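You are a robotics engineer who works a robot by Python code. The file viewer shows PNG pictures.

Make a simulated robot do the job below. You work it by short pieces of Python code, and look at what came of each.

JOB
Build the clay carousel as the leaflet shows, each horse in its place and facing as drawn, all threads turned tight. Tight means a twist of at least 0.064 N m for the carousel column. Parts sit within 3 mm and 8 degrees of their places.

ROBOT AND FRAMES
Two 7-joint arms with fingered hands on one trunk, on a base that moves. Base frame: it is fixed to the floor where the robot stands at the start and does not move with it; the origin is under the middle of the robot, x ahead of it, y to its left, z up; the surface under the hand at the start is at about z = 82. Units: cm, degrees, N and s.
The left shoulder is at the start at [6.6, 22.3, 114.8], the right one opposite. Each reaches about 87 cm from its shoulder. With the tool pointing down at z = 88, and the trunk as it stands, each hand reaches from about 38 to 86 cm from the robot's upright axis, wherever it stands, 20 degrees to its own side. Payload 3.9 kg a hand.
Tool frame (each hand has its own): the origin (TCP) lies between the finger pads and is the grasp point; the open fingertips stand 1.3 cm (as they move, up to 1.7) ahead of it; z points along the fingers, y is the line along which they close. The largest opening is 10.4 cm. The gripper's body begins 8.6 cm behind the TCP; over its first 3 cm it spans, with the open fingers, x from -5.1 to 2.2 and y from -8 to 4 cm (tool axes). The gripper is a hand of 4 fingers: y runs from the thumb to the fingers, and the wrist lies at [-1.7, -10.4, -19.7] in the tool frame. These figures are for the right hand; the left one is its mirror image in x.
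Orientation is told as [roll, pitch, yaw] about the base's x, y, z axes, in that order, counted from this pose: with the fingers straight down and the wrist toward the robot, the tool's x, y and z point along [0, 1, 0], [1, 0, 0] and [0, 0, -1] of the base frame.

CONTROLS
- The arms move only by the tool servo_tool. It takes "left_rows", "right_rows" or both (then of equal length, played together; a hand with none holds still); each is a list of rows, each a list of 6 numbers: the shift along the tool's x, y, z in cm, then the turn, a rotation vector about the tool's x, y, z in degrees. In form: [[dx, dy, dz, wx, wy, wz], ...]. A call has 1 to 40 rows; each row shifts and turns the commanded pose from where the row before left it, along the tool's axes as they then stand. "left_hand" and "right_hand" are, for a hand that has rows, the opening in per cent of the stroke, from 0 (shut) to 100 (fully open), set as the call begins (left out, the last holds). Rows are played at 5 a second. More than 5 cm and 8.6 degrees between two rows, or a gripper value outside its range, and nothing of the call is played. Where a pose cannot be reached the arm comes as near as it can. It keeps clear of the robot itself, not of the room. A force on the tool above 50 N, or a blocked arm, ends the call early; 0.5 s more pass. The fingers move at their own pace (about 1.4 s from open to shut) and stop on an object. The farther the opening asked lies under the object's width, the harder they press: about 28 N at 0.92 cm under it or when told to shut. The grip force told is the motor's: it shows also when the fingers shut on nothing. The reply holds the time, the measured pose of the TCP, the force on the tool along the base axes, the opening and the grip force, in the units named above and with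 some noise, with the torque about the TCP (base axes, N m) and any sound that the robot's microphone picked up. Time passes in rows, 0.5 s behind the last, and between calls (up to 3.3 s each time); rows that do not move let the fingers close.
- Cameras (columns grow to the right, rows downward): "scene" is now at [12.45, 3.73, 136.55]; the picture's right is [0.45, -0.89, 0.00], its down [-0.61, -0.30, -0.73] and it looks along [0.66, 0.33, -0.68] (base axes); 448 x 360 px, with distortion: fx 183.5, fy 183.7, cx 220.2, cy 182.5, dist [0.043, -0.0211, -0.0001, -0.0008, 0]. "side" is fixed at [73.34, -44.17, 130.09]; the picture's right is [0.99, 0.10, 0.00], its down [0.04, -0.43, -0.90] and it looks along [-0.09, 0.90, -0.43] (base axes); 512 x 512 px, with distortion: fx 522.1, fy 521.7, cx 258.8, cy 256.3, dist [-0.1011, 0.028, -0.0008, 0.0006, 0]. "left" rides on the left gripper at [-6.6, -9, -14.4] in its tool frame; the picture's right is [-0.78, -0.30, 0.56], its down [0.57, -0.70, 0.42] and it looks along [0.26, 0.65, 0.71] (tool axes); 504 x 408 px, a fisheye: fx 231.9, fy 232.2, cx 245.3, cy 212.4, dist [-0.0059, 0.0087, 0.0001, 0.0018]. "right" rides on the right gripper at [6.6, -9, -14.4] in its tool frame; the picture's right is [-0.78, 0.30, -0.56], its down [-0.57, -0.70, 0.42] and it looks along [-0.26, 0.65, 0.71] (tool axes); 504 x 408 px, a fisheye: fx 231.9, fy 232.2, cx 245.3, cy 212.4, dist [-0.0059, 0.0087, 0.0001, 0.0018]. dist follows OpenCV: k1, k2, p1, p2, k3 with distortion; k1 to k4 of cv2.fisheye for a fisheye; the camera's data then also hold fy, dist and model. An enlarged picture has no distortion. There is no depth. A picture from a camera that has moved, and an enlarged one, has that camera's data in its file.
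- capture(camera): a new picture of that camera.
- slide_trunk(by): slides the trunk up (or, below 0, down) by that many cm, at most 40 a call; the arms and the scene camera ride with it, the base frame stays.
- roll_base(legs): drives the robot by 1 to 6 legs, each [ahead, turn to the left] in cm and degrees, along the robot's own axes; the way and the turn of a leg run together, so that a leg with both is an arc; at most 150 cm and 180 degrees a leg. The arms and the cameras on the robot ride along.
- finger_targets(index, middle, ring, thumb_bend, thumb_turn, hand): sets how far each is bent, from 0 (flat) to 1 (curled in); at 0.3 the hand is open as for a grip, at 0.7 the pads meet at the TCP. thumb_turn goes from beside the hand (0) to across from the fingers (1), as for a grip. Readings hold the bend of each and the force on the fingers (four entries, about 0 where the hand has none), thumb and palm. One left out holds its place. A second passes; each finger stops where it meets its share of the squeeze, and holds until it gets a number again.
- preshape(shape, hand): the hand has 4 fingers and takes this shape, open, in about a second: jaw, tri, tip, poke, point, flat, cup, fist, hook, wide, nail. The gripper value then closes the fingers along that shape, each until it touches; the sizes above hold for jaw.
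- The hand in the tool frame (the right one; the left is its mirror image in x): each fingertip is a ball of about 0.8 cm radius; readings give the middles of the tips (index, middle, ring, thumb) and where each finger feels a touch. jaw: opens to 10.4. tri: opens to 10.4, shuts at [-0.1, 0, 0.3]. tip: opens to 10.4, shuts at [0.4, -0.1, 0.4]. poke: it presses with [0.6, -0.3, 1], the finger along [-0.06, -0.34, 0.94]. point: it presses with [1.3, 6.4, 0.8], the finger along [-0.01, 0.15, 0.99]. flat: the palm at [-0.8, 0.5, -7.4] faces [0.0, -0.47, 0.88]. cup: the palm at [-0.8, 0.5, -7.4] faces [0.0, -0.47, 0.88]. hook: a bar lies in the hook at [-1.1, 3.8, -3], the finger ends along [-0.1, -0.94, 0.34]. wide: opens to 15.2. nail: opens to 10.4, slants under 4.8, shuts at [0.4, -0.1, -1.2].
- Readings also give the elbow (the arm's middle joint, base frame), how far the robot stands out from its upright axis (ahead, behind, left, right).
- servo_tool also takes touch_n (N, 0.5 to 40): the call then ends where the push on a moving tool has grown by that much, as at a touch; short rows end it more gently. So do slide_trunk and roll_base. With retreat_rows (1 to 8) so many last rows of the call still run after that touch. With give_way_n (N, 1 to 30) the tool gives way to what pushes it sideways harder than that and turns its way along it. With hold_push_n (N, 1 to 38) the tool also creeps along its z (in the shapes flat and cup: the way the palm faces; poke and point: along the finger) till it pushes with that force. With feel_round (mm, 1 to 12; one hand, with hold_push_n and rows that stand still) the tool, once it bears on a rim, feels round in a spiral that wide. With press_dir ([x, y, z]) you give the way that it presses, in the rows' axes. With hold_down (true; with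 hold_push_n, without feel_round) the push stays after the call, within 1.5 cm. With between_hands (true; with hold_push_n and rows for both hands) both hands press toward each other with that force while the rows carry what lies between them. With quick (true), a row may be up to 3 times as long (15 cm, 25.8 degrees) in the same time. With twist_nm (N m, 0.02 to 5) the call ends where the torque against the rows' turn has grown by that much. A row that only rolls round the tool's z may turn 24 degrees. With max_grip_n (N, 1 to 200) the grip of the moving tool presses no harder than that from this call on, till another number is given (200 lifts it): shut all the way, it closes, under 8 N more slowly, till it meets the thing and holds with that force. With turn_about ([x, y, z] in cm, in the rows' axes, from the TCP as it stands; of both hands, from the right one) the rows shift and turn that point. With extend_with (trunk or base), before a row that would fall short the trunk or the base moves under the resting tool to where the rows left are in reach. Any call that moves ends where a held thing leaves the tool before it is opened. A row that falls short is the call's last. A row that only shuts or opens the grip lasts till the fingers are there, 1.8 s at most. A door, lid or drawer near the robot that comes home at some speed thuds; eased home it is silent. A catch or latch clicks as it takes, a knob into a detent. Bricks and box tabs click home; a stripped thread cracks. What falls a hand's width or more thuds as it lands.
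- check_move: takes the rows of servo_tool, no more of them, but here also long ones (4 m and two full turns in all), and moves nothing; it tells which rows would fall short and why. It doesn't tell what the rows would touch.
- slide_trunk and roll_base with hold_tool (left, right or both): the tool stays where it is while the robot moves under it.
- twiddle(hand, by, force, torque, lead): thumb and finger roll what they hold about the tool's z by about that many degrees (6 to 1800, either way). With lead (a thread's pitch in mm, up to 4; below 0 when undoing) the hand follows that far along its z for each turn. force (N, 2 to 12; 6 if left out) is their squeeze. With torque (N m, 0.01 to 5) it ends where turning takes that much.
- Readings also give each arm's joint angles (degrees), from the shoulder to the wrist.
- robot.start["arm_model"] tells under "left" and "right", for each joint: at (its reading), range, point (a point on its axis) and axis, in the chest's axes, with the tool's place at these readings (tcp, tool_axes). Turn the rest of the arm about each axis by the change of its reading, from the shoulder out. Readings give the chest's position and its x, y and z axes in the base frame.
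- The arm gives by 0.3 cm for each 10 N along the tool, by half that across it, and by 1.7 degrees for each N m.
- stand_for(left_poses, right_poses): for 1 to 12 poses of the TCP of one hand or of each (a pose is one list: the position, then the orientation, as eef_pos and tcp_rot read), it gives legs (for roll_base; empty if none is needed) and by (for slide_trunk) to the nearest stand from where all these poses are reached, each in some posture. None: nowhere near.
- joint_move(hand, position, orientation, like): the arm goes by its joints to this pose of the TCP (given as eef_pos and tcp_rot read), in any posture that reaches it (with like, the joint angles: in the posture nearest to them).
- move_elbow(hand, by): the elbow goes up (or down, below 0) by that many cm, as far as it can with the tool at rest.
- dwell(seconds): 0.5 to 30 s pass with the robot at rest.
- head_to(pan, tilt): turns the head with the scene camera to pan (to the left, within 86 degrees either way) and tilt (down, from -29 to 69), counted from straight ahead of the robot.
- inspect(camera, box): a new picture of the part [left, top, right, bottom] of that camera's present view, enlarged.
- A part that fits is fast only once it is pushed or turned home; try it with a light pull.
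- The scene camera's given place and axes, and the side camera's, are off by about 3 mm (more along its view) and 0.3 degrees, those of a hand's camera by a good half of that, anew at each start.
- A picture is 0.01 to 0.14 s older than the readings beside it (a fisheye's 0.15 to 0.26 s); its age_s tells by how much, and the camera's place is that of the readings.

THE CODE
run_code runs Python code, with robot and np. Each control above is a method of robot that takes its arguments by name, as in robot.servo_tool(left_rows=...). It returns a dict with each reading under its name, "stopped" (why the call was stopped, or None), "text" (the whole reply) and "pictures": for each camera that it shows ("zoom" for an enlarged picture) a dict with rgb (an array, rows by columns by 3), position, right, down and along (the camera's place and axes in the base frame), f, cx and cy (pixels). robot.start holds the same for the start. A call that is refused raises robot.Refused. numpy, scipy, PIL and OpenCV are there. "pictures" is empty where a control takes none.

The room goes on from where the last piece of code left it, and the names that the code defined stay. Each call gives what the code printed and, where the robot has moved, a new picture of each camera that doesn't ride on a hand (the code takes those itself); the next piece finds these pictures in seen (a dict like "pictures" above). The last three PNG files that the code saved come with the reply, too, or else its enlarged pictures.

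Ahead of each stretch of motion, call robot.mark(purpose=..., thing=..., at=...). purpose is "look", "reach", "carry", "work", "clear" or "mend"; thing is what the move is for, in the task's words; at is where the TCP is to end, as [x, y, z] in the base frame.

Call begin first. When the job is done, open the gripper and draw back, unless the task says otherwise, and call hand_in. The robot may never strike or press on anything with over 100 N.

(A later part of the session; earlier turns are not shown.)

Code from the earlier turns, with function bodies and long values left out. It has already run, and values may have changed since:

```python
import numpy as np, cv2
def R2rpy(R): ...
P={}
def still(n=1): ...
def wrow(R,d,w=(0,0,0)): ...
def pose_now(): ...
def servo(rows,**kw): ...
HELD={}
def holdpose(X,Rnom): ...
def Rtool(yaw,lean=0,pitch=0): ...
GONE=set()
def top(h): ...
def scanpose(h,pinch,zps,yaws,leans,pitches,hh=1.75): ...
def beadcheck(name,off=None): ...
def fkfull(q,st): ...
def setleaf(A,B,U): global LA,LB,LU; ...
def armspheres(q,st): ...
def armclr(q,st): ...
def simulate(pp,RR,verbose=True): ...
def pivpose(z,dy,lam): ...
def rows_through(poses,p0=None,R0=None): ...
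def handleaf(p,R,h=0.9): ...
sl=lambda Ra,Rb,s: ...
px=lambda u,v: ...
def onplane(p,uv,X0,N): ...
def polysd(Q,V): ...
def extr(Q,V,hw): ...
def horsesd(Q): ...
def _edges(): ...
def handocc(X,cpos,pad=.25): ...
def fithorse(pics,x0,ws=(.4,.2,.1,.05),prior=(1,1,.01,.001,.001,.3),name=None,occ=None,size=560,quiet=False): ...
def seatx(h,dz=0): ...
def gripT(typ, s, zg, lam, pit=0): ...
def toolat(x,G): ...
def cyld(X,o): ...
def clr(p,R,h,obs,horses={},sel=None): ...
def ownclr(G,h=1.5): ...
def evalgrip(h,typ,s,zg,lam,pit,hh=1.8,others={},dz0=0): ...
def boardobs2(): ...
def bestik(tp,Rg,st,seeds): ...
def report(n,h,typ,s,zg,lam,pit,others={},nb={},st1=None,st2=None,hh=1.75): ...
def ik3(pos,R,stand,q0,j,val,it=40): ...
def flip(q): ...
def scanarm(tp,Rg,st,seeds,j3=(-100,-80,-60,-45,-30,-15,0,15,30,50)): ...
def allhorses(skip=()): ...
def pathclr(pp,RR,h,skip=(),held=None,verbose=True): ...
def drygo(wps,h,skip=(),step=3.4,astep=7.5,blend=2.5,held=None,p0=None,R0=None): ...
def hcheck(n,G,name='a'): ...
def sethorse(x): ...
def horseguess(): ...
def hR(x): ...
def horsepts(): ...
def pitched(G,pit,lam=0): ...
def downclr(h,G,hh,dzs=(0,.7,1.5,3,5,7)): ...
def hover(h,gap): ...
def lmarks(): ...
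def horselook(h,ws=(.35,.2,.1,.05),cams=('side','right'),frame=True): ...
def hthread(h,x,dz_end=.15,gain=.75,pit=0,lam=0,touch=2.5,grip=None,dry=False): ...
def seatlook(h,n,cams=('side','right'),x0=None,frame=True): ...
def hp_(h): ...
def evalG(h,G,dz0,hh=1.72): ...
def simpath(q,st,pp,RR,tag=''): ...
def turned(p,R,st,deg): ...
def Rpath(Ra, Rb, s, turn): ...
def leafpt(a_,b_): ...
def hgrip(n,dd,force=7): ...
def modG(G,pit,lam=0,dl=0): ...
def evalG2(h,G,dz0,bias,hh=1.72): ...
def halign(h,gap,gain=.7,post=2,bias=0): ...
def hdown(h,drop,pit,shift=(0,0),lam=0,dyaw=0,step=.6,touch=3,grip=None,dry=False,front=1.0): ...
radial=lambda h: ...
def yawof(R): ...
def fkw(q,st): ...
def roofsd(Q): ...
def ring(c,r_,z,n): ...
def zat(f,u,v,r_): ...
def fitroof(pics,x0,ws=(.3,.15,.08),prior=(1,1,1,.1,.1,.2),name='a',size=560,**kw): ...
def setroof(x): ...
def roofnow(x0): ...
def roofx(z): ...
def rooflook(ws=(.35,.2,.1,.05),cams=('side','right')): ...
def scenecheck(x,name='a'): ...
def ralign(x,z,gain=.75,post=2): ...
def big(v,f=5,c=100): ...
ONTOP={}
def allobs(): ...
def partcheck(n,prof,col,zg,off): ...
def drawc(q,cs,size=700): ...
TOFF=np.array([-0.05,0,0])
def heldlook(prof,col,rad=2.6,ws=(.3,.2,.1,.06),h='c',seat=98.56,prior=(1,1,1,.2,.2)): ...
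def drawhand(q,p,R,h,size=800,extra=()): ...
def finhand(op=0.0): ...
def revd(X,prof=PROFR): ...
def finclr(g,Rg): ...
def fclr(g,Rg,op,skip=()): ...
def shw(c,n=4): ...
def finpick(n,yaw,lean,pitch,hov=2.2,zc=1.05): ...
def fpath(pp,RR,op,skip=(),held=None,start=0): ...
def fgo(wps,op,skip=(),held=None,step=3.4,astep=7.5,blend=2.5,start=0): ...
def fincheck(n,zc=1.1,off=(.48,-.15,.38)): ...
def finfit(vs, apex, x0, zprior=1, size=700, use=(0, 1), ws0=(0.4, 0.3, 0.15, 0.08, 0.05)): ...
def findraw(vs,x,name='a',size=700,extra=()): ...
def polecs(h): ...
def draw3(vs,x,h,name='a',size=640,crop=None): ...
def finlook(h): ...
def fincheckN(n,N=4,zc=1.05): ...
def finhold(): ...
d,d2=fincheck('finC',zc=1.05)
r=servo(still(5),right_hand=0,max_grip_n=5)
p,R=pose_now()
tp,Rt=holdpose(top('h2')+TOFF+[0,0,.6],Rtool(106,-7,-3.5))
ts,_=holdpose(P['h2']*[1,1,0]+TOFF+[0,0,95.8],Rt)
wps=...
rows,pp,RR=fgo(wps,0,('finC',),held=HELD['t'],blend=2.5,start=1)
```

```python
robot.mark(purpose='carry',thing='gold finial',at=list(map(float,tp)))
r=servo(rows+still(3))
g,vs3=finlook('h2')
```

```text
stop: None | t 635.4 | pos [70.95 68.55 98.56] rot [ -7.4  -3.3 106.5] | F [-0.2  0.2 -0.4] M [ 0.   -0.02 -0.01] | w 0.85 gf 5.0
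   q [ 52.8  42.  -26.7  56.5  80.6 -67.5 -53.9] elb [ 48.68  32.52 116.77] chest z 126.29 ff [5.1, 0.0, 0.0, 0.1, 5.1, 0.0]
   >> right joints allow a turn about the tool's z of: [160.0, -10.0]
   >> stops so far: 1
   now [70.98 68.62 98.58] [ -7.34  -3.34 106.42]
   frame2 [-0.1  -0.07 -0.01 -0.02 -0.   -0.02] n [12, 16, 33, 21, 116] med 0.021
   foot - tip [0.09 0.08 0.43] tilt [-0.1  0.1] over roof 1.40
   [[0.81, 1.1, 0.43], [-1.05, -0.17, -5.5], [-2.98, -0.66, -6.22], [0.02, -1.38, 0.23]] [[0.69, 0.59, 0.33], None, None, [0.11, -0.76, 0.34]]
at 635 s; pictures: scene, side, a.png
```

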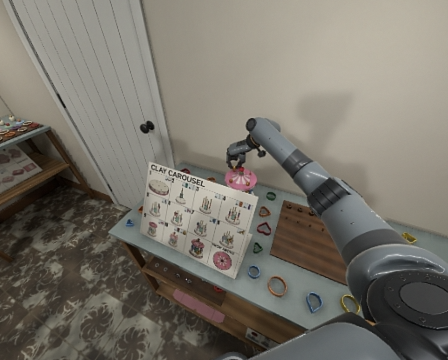

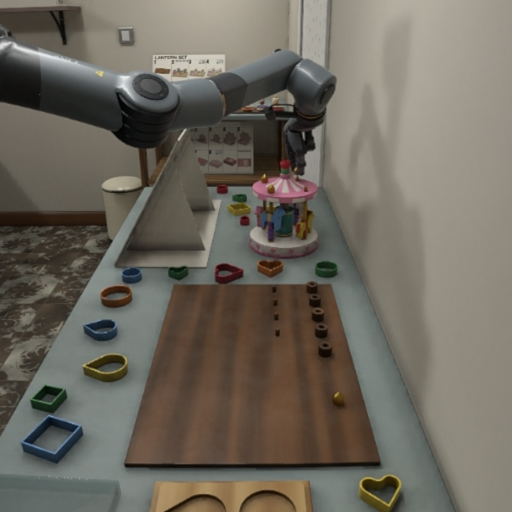

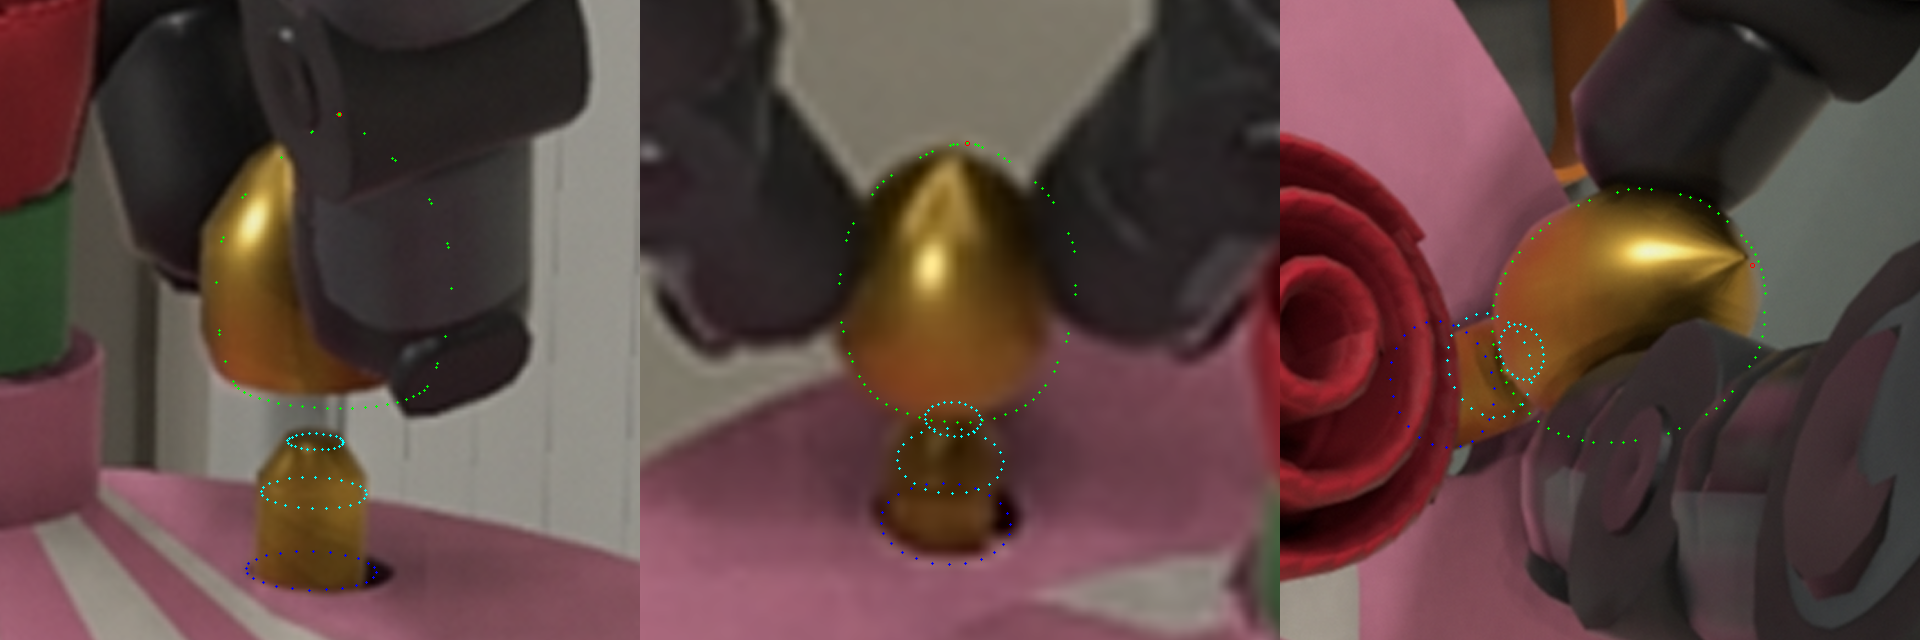

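```python
p,R=pose_now(); HELD['t']=HELD['t']+R.T@np.array([-.08,0,.07])
r=servo([wrow(R,[0,-.03,-.25]),wrow(R,[0,0,-.2])]+still(1))
g,vs3=finlook('h2')
```

```text
stop: None | t 636.1 | pos [70.95 68.56 98.07] rot [ -7.4  -3.3 106.5] | F [-0.3 -0.3  0.5] M [ 0.   -0.01  0.  ] | w 0.85 gf 4.9
   q [ 52.7  41.8 -26.7  55.9  80.7 -67.3 -54.6] elb [ 48.01  32.16 116.86] chest z 126.29 ff [5.0, 0.1, 0.1, 0.0, 5.0, 0.0]
   >> right joints allow a turn about the tool's z of: [160.0, -10.0]
   >> stops so far: 1
   now [71.05 68.52 98.1 ] [ -7.33  -3.28 106.43]
   frame2 [ 0.04  0.19  0.07  0.77 -0.41 -0.01] n [8, 16, 34, 19, 120] med 0.024
   foot - tip [ 0.14 -0.   -0.04] tilt [0.3 0. ] over roof 0.93
   [[0.81, 1.1, 0.43], [-1.05, -0.17, -5.5], [-2.98, -0.66, -6.22], [0.02, -1.38, 0.23]] [[0.6, 0.61, 0.37], None, None, [0.13, -0.84, 0.32]]
at 636 s; pictures: scene, side, a.png
```

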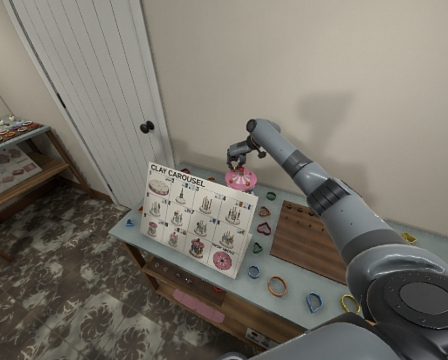

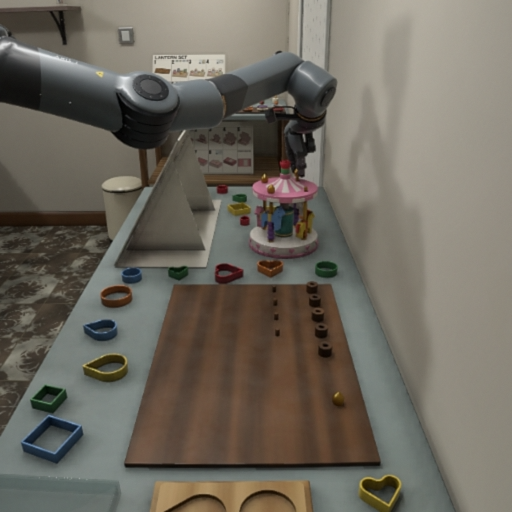

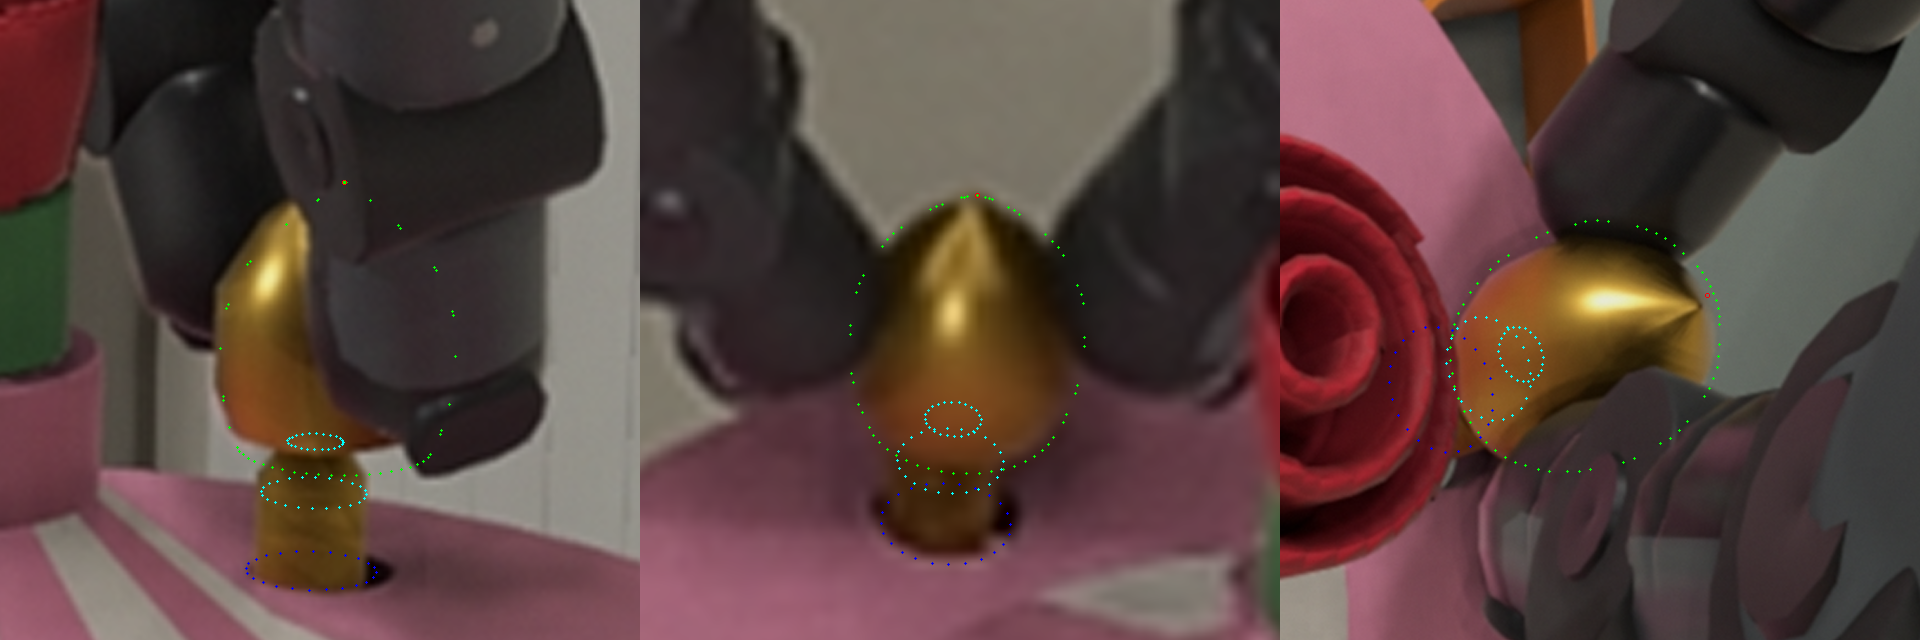

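```python
p,R=pose_now()
robot.mark(purpose='carry',thing='gold finial',at=list(map(float,p+[-.1,.04,-.98])))
r=servo([wrow(R,[-.07,.03,-.08])]+[wrow(R,[0,0,-.15])]*6+still(1),touch_n=3.5)
g,vs3=finlook('h2')
```

```text
stop: None | t 637.9 | pos [70.79 68.61 97.34] rot [ -7.4  -3.3 106.5] | F [-0.5  0.3  0.4] M [0.01 0.01 0.03] | w 0.85 gf 5.3
   q [ 52.2  41.2 -26.8  55.4  80.5 -66.5 -55.1] elb [ 48.32  32.5  116.46] chest z 126.29 ff [5.1, 0.0, 0.0, 0.0, 5.1, 0.0]
   >> right joints allow a turn about the tool's z of: [160.0, -10.0]
   >> stops so far: 1
   now [70.82 68.64 97.31] [ -7.36  -3.3  106.4 ]
   frame2 [-0.03  0.1  -0.04  0.01 -0.    0.02] n [13, 6, 37, 20, 156] med 0.027
   foot - tip [-0.04  0.03 -0.79] tilt [-0.2  0.1] over roof 0.17
   [[0.81, 1.1, 0.43], [-1.05, -0.17, -5.5], [-2.98, -0.66, -6.22], [0.02, -1.38, 0.23]] [[0.7, 0.54, 0.36], None, None, [0.2, -0.81, 0.31]]
at 638 s; pictures: scene, side, a.png
```

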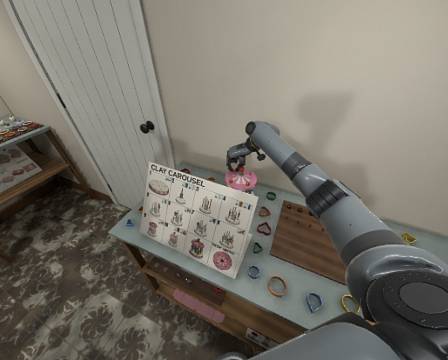

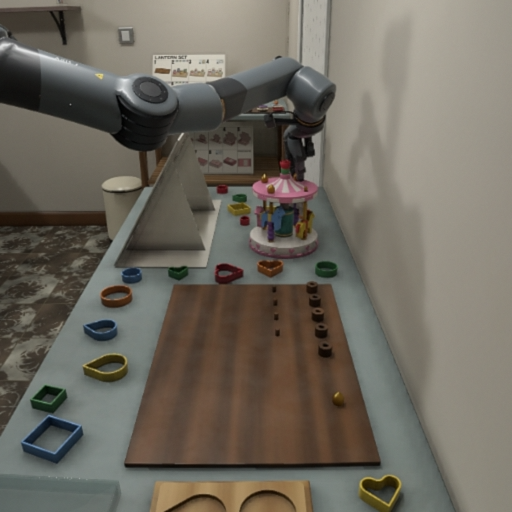

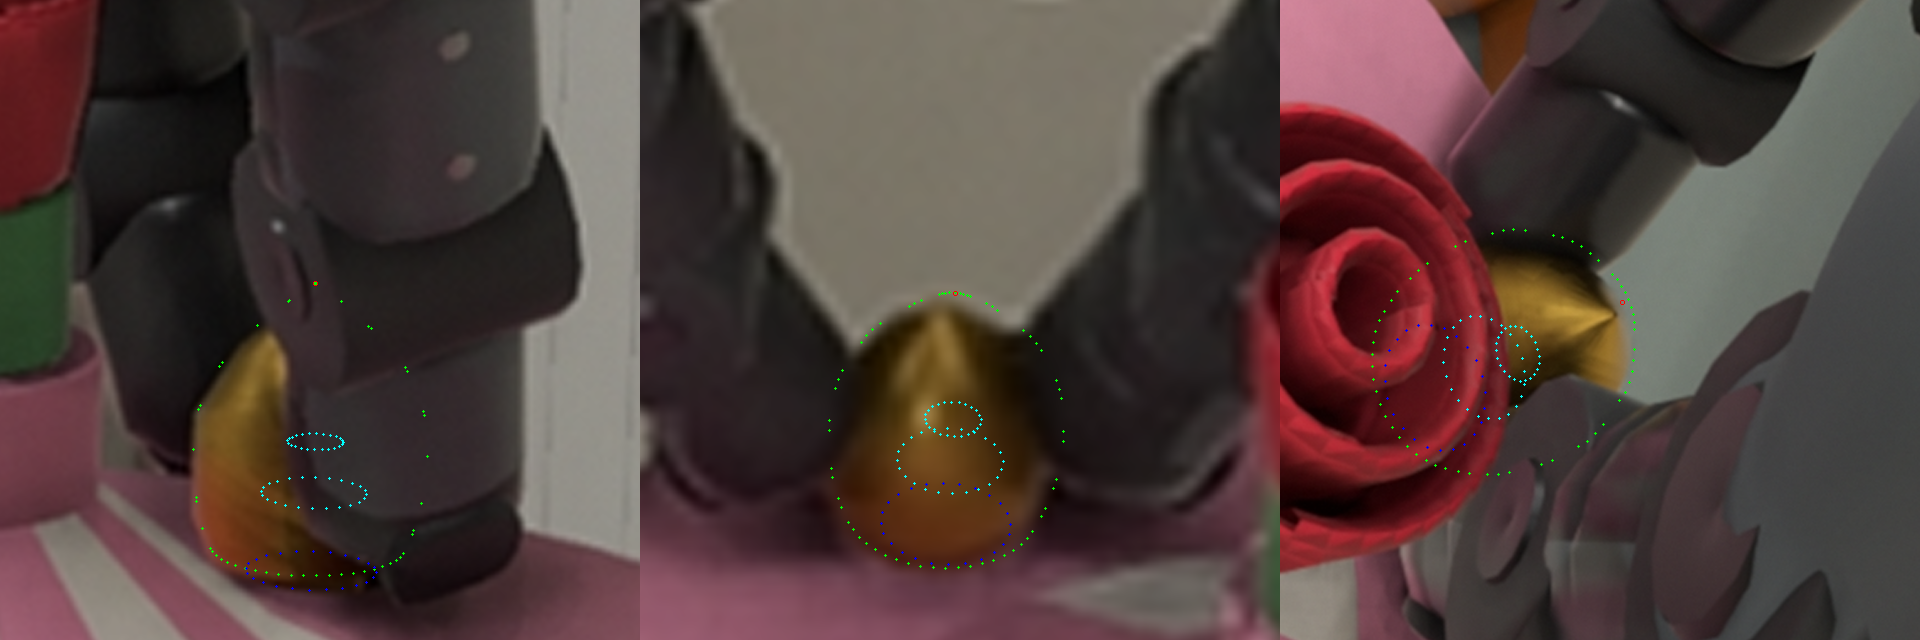

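```python
p,R=pose_now()
robot.mark(purpose='clear',thing='gold finial',at=list(map(float,p)))
r=servo(still(2),right_hand=21)
g,vs3=finlook('h2')
ONTOP['fin_h2']=(P['h2'],.85,95.68,97.65)
p,R=pose_now()
g,gh,Rg=finpick('finD',42,-3,-3,hov=2.4,zc=1.05)
print(shw(fclr(g,Rg,.6,('finD',))))
wps=[(p+[0.05,0,1.2],R),(p+[.3,0,5.8],R),(np.array([71.5,58,103.8]),sl(R,Rg,.15)),(np.array([73,44,101]),sl(R,Rg,.45)),(gh+[-.6,2.5,4],sl(R,Rg,.97)),(gh,Rg)]
rows,pp,RR=fgo(wps,.6,('finD',),blend=2,start=2); print(np.round(pp,1))
```

```text
stop: None | t 639.5 | pos [70.78 68.61 97.33] rot [ -7.4  -3.3 106.5] | F [-0.5 -0.5  0.8] M [0.01 0.01 0.03] | w 1.92 gf 0.0
   q [ 52.2  41.2 -26.8  55.4  80.5 -66.5 -55.1] elb [ 48.32  32.5  116.46] chest z 126.29 ff [0.1, 0.0, 0.1, 0.1, 0.0, 0.0]
   >> right joints allow a turn about the tool's z of: [160.0, -10.0]
   >> stops so far: 1
   now [70.81 68.64 97.3 ] [ -7.35  -3.29 106.4 ]
   frame2 [-0.04  0.09 -0.01 -0.01  0.   -0.  ] n [14, 8, 35, 19, 155] med 0.024
   foot - tip [-0.04  0.04 -0.83] tilt [-0.2  0.1] over roof 0.14
   [[0.8, 1.78, 0.42], [-1.02, -0.43, -4.56], [-2.94, -0.68, -5.43], [0.03, -1.95, 0.35]] None
{'board': 0.01, 'cupcol': 7.43, 'cuppole4': 12.08, 'peg3': 15.54}
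   clear {'roof tips': 1.41, 'roof/rose body': 2.13, 'board': 2.41, 'fin_h2': 2.61, 'h2': 3.72}
   sim: leaflet arm 8.6 (fore) hand 18.1 wall 5.9 margin 38 [-24.  61.  24.  74.  86. -46. -37.] elb [ 36.   2. 114.]
   22 rows; every row is in reach
[[ 70.9  68.6  97.2]
 [ 70.9  68.6  98.4]
 [ 71.1  68.6 101.4]
 [ 71.2  66.9 103.2]
 [ 71.3  63.5 103.4]
 [ 71.4  60.1 103.7]
 [ 71.6  56.7 103.5]
 [ 72.   53.4 102.9]
 [ 72.3  50.1 102.2]
 [ 72.7  46.8 101.6]
 [ 73.1  43.5 100.8]
 [ 73.6  40.3  99.8]
 [ 74.1  37.1  98.7]
 [ 74.7  33.9  97.7]
 [ 75.2  30.8  96.6]
 [ 75.7  27.6  95.6]
 [ 76.3  24.4  94.5]
 [ 76.8  21.2  93.4]
 [ 77.3  18.1  92.4]
 [ 77.8  14.9  91.3]
 [ 78.3  12.3  89.4]
 [ 78.6  11.1  87.4]
 [ 78.7  10.6  86.8]]
at 640 s; pictures: scene, side, a.png
```

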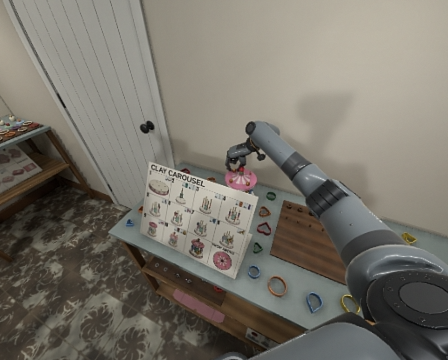

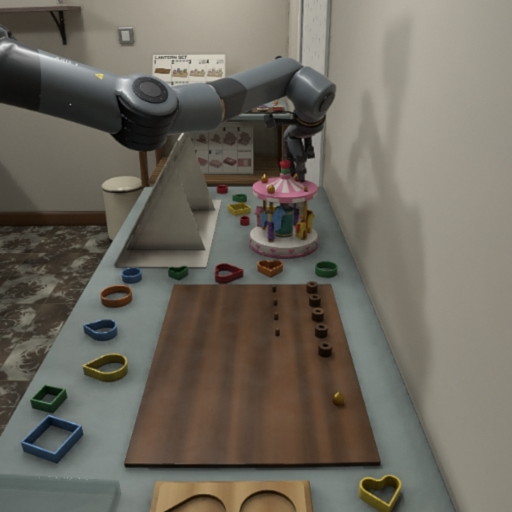

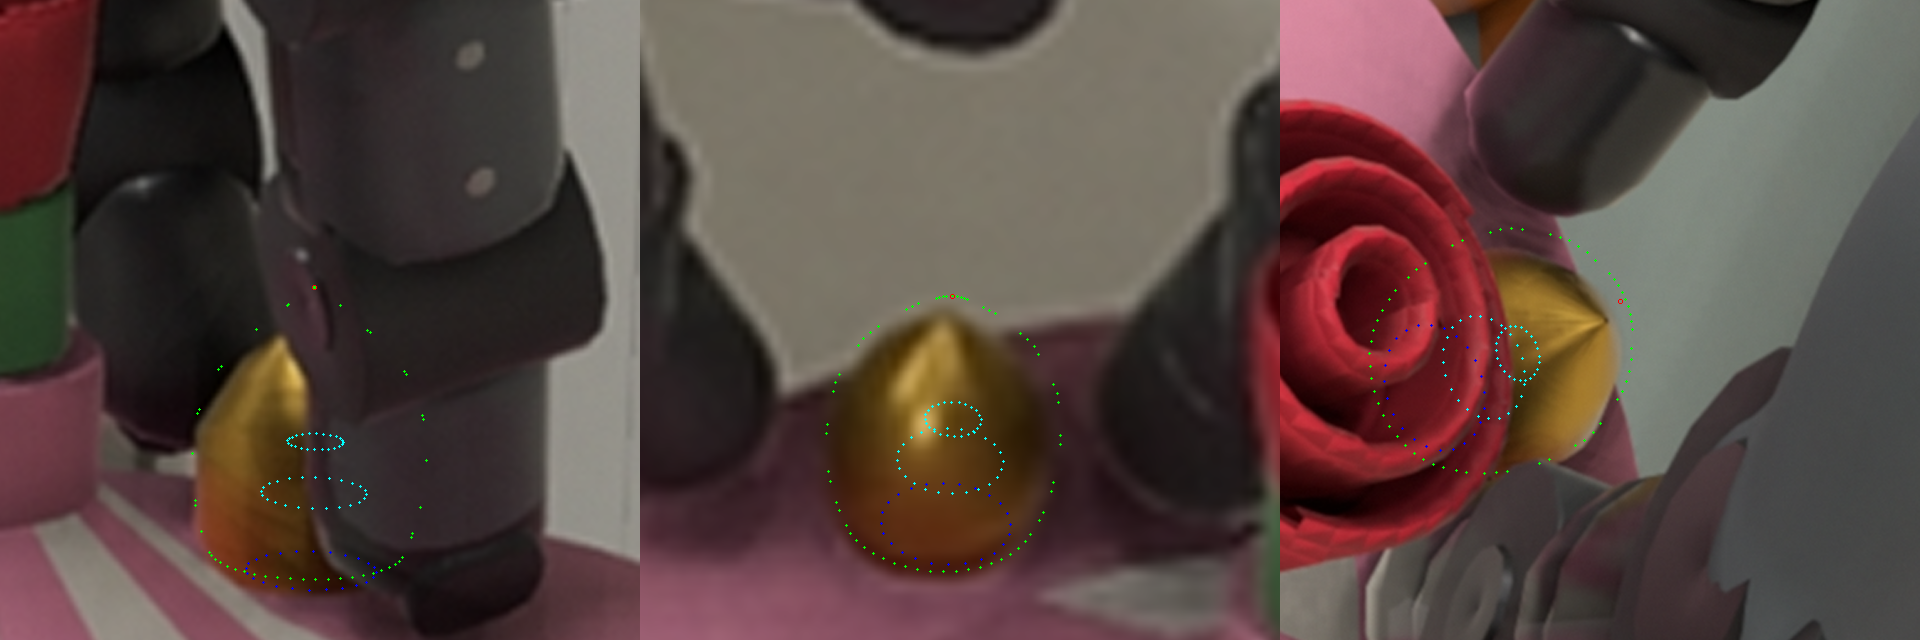

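```python
robot.mark(purpose='reach',thing='gold finial',at=list(map(float,g)))
r=servo(rows+still(2),right_hand=27)
d,d2=fincheck('finD',zc=1.05)
```

```text
stop: None | t 644.4 | pos [78.78 10.65 86.58] rot [-2.7 -2.9 42.1] | F [ 0.2 -0.4  0.2] M [-0.01 -0.01  0.05] | w 2.42 gf 0.1
   q [-23.   60.8  23.5  73.1  86.2 -46.4 -37.1] elb [ 36.39   1.63 114.07] chest z 126.34 ff [0.1, 0.0, 0.1, 0.0, 0.0, 0.1]
   >> right joints allow a turn about the tool's z of: [170.0, -40.0]
   >> stops so far: 1
   now [78.76 10.75 86.6 ] [-2.67 -2.92 42.12]
   fit [78.24 10.89 82.9 ] tilt [ 0. -0.] [] sd [0.01 0.01 0.  ] [0.06 0.06] n [345] grow [-0.02] med 0.01
   to go [-0.09 -0.22 -2.26] | by side [-0.02 -0.12 -2.24]
at 644 s; pictures: scene, side, a.png
```

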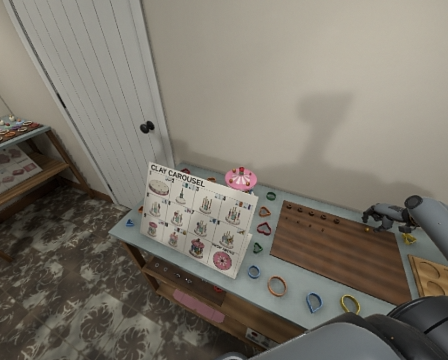

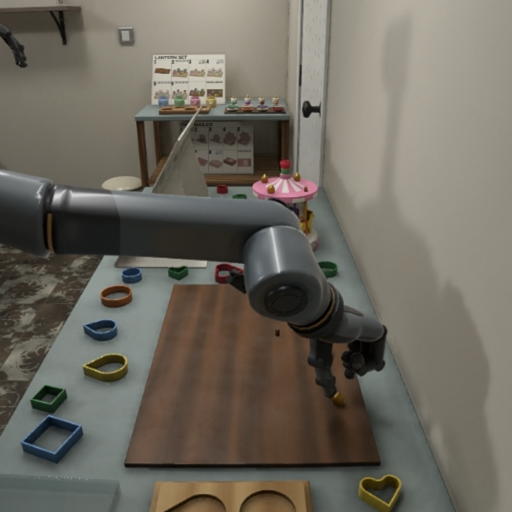

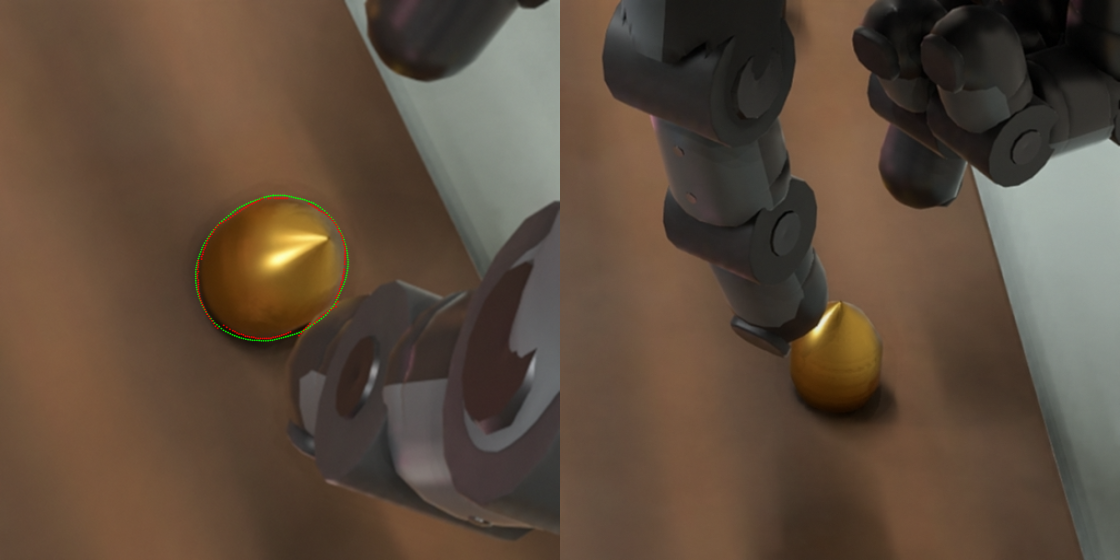

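```python
p,R=pose_now(); d=np.array([-0.04,-0.06,-2.3])
r=servo([wrow(R,d*[.5,.5,.45]),wrow(R,d*[.5,.5,.35]),wrow(R,d*[0,0,.2])]+still(2))
d,d2=fincheck('finD',zc=1.05)
```

```text
stop: None | t 645.5 | pos [78.81 10.49 84.3 ] rot [-2.6 -2.8 42.2] | F [-0.3  0.2  0.2] M [-0.01 -0.01  0.  ] | w 2.42 gf 0.0
   q [-20.4  59.1  21.7  69.7  86.1 -45.4 -40.2] elb [ 36.95   2.74 112.86] chest z 126.34 ff [0.0, 0.0, 0.1, 0.0, 0.1, 0.0]
   >> right joints allow a turn about the tool's z of: [160.0, -30.0]
   >> stops so far: 1
   now [78.8  10.49 84.34] [-2.65 -2.79 42.19]
   fit [78.39 10.77 82.9 ] tilt [-0.  0.] [] sd [0.01 0.01 0.  ] [0.06 0.06] n [256] grow [-0.03] med 0.01
   to go [ 0.01  0.03 -0.01] | by side [-0.06  0.15  0.02]
at 646 s; pictures: scene, side, a.png
```

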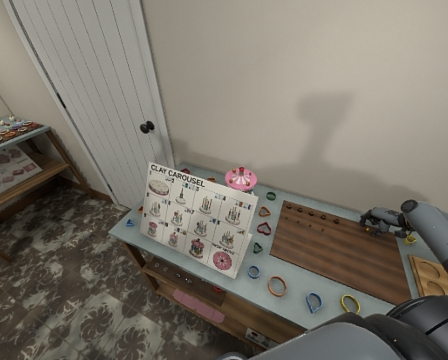

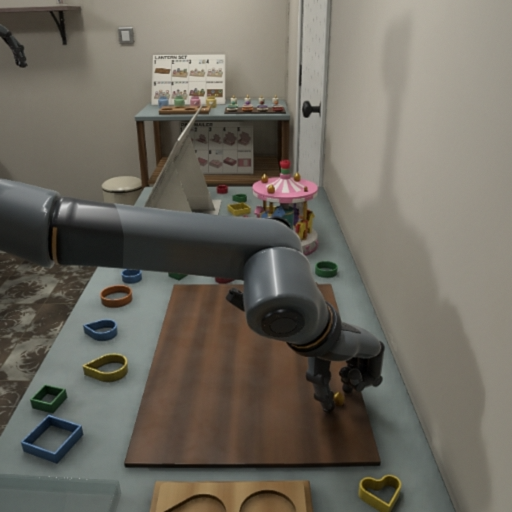

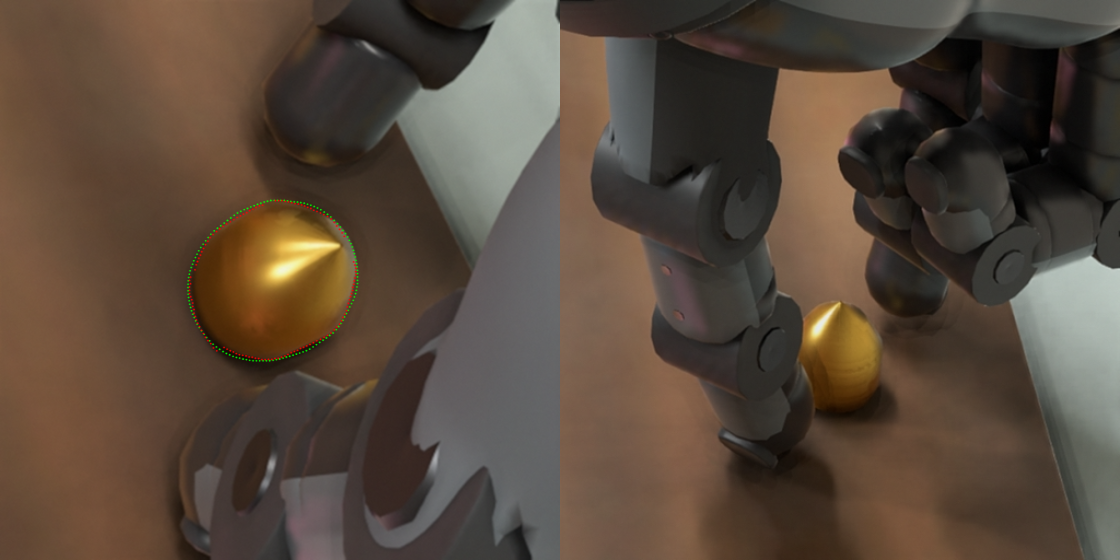

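```python
r=servo(still(5),right_hand=0,max_grip_n=5); print(r['right_fingertips'],r.get('right_touch'))
x,vs=finhold(); GONE.add('finD')
p,R=pose_now()
tp,Rt=holdpose(top('h3')+TOFF+[0,0,.55],Rtool(45,-3,-3)); print(tp,R2rpy(Rt))
ts,_=holdpose(P['h3']*[1,1,0]+TOFF+[0,0,95.8],Rt); print('seat',shw(fclr(ts,Rt,0,('h3',))),shw(fclr(ts,Rt,.55,('h3',))))
wps=[(p+[-.1,0.3,4.5],R),(np.array([74,48,100.5]),Rt),(tp+[.3,-2,2.6],Rt),(tp,Rt)]
rows,pp,RR=fgo(wps,0,('finD',),held=HELD['t'],blend=2.5,start=1); print(np.round(pp,1))
```

```text
stop: None | t 647.1 | pos [78.81 10.49 84.31] rot [-2.6 -2.8 42.2] | F [ 0.4  0.5 -0.4] M [ 0.   -0.03 -0.01] | w 0.66 gf 4.9
   q [-20.4  59.2  21.7  69.8  86.1 -45.4 -40.1] elb [ 36.95   2.74 112.86] chest z 126.34 ff [5.7, 0.1, 0.0, 0.1, 5.6, 0.1]
   >> right joints allow a turn about the tool's z of: [160.0, -30.0]
   >> stops so far: 1
   now [78.8  10.49 84.35] [-2.65 -2.79 42.18]
[[0.83, 1.19, 0.55], [-1.13, -0.28, -5.22], [-2.98, -0.71, -6.07], [-0.02, -1.45, 0.25]] [[0.56, 0.52, 0.35], None, None, [0.09, -0.74, 0.26]]
   fit [78.42 10.67 82.9 ] tilt [0. 0.] [] sd [0.01 0.02 0.  ] [0.06 0.06] n [171] grow [-0.02] med 0.012
   touch mid [78.52 10.65 84.02]
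   held at [ 0.46 -0.23  1.42] axis [-0.046, 0.049, -0.998]
[72.93 61.12 98.64] [-2.65 -2.79 45.14]
seat {'roof tips': 0.16, 'roof/rose body': 1.66, 'fin_h4': 3.49, 'fin_h2': 4.15} {'roof tips': 0.13, 'roof/rose body': 1.64, 'fin_h4': 3.18, 'h4': 3.98}
   clear {'h3': 1.01, 'board': 1.18, 'HELD roof': 1.36, 'roof tips': 1.55, 'roof/rose body': 3.0}
   sim: leaflet arm 7.0 (fore) hand 15.9 wall 6.5 margin 39 [ 33.  52. -28.  88.  38. -63.  31.] elb [ 48.  23. 113.]
   19 rows; every row is in reach
[[ 78.8  10.5  84.3]
 [ 78.8  10.6  85.5]
 [ 78.7  11.2  88.2]
 [ 78.3  13.7  89.8]
 [ 77.9  16.9  90.8]
 [ 77.5  20.1  91.8]
 [ 77.1  23.3  92.8]
 [ 76.7  26.6  93.8]
 [ 76.3  29.8  94.8]
 [ 75.9  33.   95.8]
 [ 75.5  36.2  96.8]
 [ 75.1  39.4  97.8]
 [ 74.7  42.6  98.8]
 [ 74.3  45.8  99.8]
 [ 73.9  49.1 100.5]
 [ 73.7  52.5 100.8]
 [ 73.5  55.9 101. ]
 [ 73.2  59.  100.6]
 [ 73.   60.6  99.3]
 [ 72.9  61.1  98.6]]
at 647 s; pictures: scene, side, a.png
```

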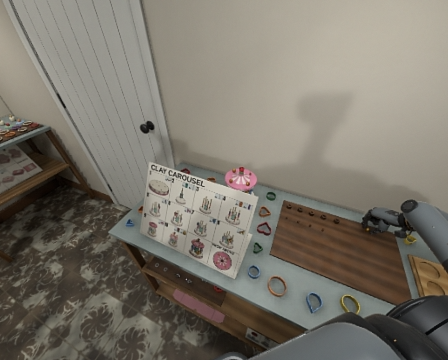

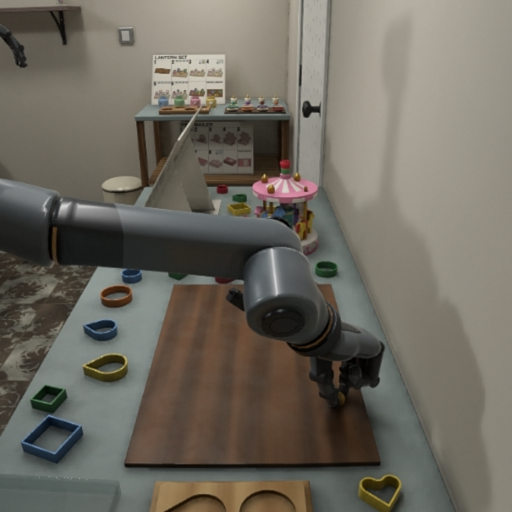

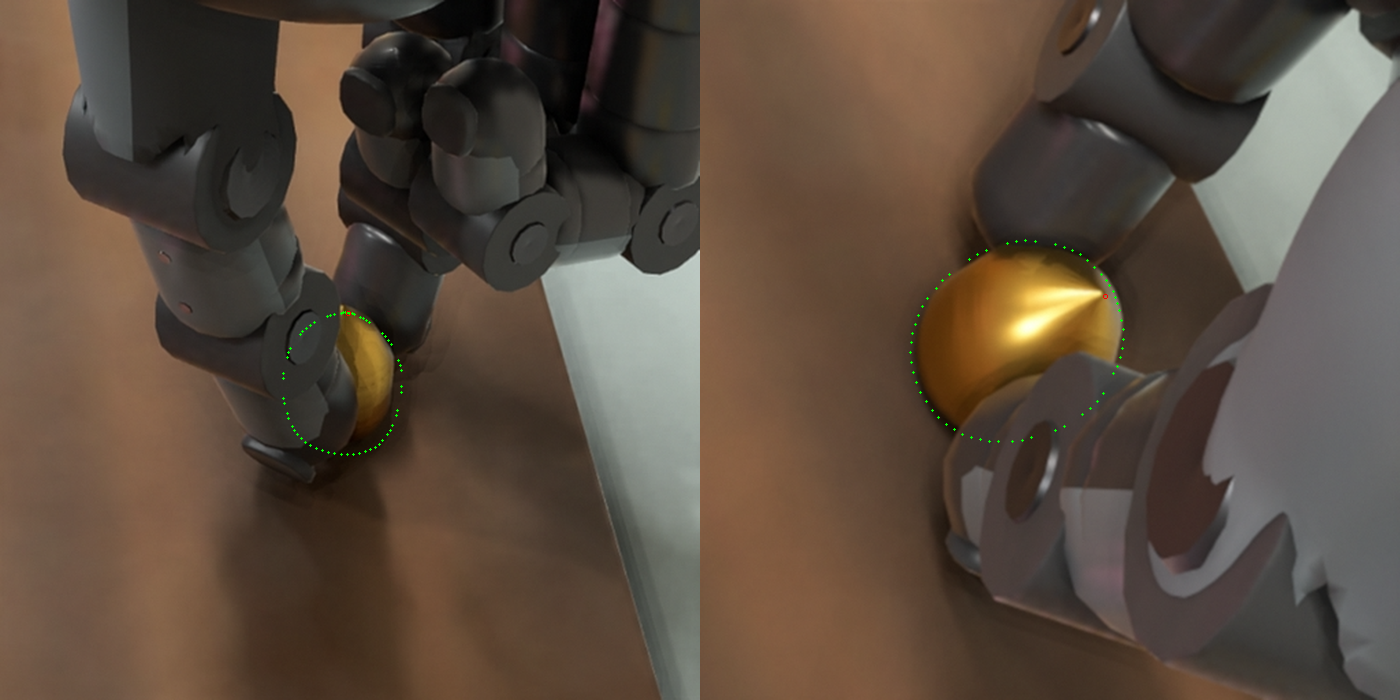

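```python
robot.mark(purpose='carry',thing='gold finial',at=list(map(float,tp)))
r=servo(rows+still(3))
g,vs3=finlook('h3')
```

```text
stop: None | t 651.6 | pos [72.69 61.24 98.57] rot [-2.9 -3.1 44.8] | F [ 0.1 -0.2 -1.2] M [ 0.02 -0.02 -0.01] | w 0.66 gf 4.5
   q [ 33.   50.9 -27.   87.7  36.8 -63.6  31.3] elb [ 47.6   22.63 112.47] chest z 126.12 ff [6.2, 0.0, 0.0, 0.0, 6.3, 0.1]
   >> right joints allow a turn about the tool's z of: [110.0, -80.0]
   >> stops so far: 1
   now [72.83 61.27 98.53] [-2.94 -3.15 44.81]
   frame2 [ 0.09  0.35 -0.28  0.79 -0.13  0.01] n [30, 13, 14, 28, 240] med 0.03
   foot - tip [-0.12  0.05  0.52] tilt [-0.6 -0.5] over roof 1.48
   [[0.83, 1.19, 0.55], [-1.05, -0.31, -5.62], [-3.08, -0.45, -6.26], [-0.02, -1.45, 0.25]] [[0.63, 0.63, 0.41], None, None, [0.12, -0.77, 0.27]]
at 652 s; pictures: scene, side, a.png
```

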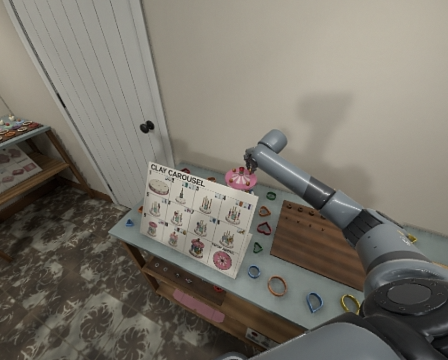

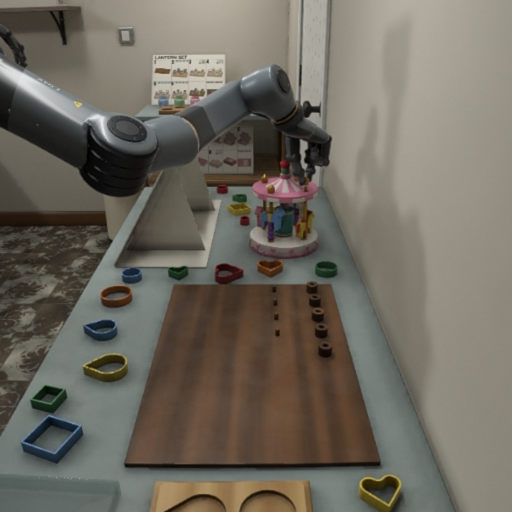

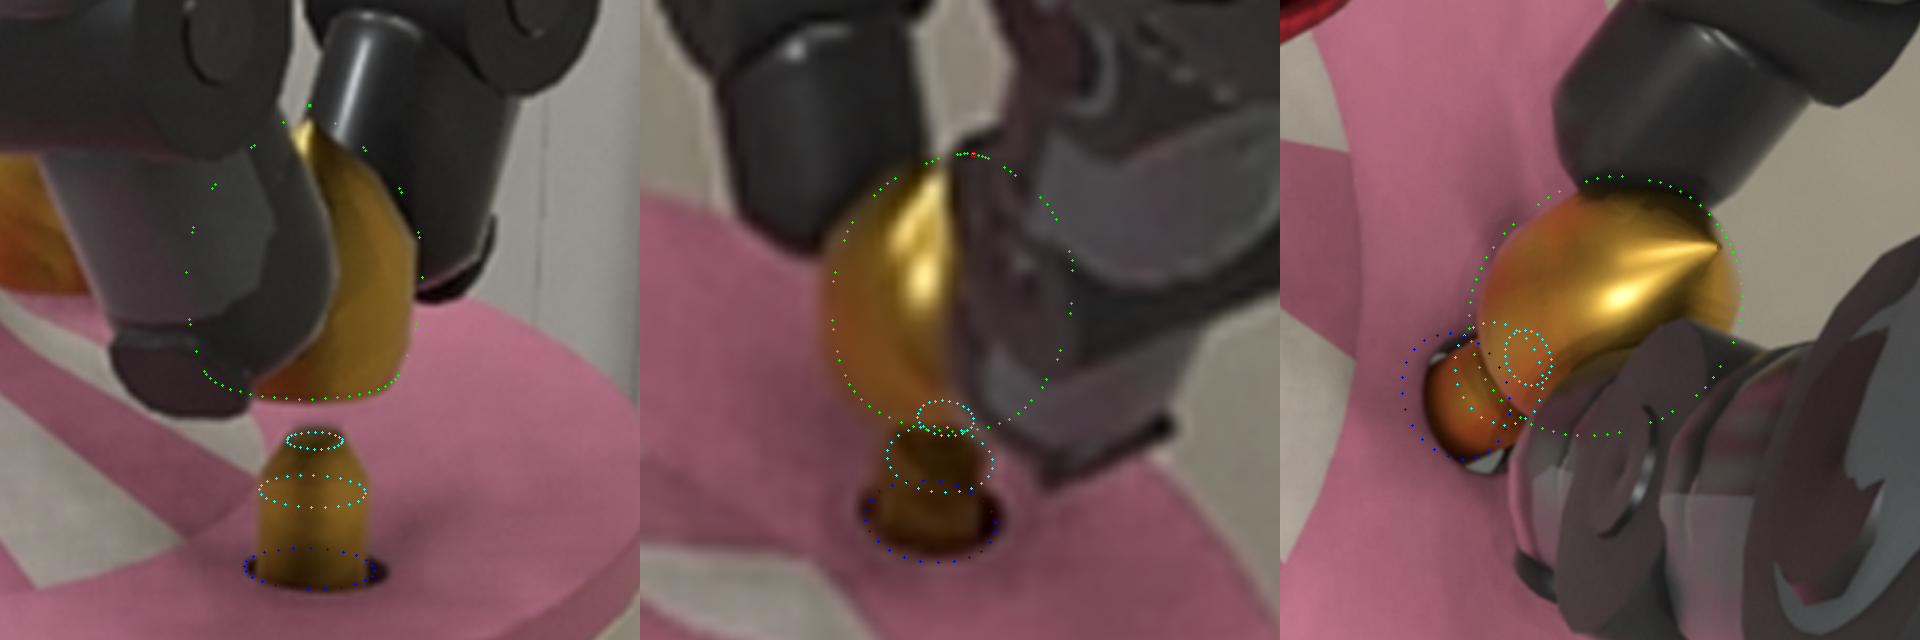

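```python
p,R=pose_now()
r=servo([wrow(R,[.04,-.09,-.22]),wrow(R,[0,0,-.18])]+still(1))
g,vs3=finlook('h3')
```

```text
stop: None | t 652.3 | pos [72.73 61.27 98.2 ] rot [-2.9 -3.1 44.8] | F [ 0.1 -0.5 -0.2] M [ 0.02 -0.01 -0.03] | w 0.66 gf 5.0
   q [ 32.6  50.9 -27.   87.7  36.6 -63.2  31.3] elb [ 47.18  22.59 112.3 ] chest z 126.12 ff [6.2, 0.1, 0.1, 0.0, 6.2, 0.0]
   >> right joints allow a turn about the tool's z of: [110.0, -80.0]
   >> stops so far: 1
   now [72.78 61.19 98.21] [-2.94 -3.09 44.83]
   frame2 [-0.01  0.43  0.01  0.92 -0.02  0.01] n [31, 19, 23, 31, 237] med 0.029
   foot - tip [-0.08 -0.05  0.03] tilt [-0.6 -0.5] over roof 1.00
   [[0.83, 1.19, 0.55], [-1.05, -0.31, -5.62], [-3.08, -0.45, -6.26], [-0.02, -1.45, 0.25]] [[0.62, 0.55, 0.33], None, None, [0.07, -0.75, 0.29]]
at 652 s; pictures: scene, side, a.png
```

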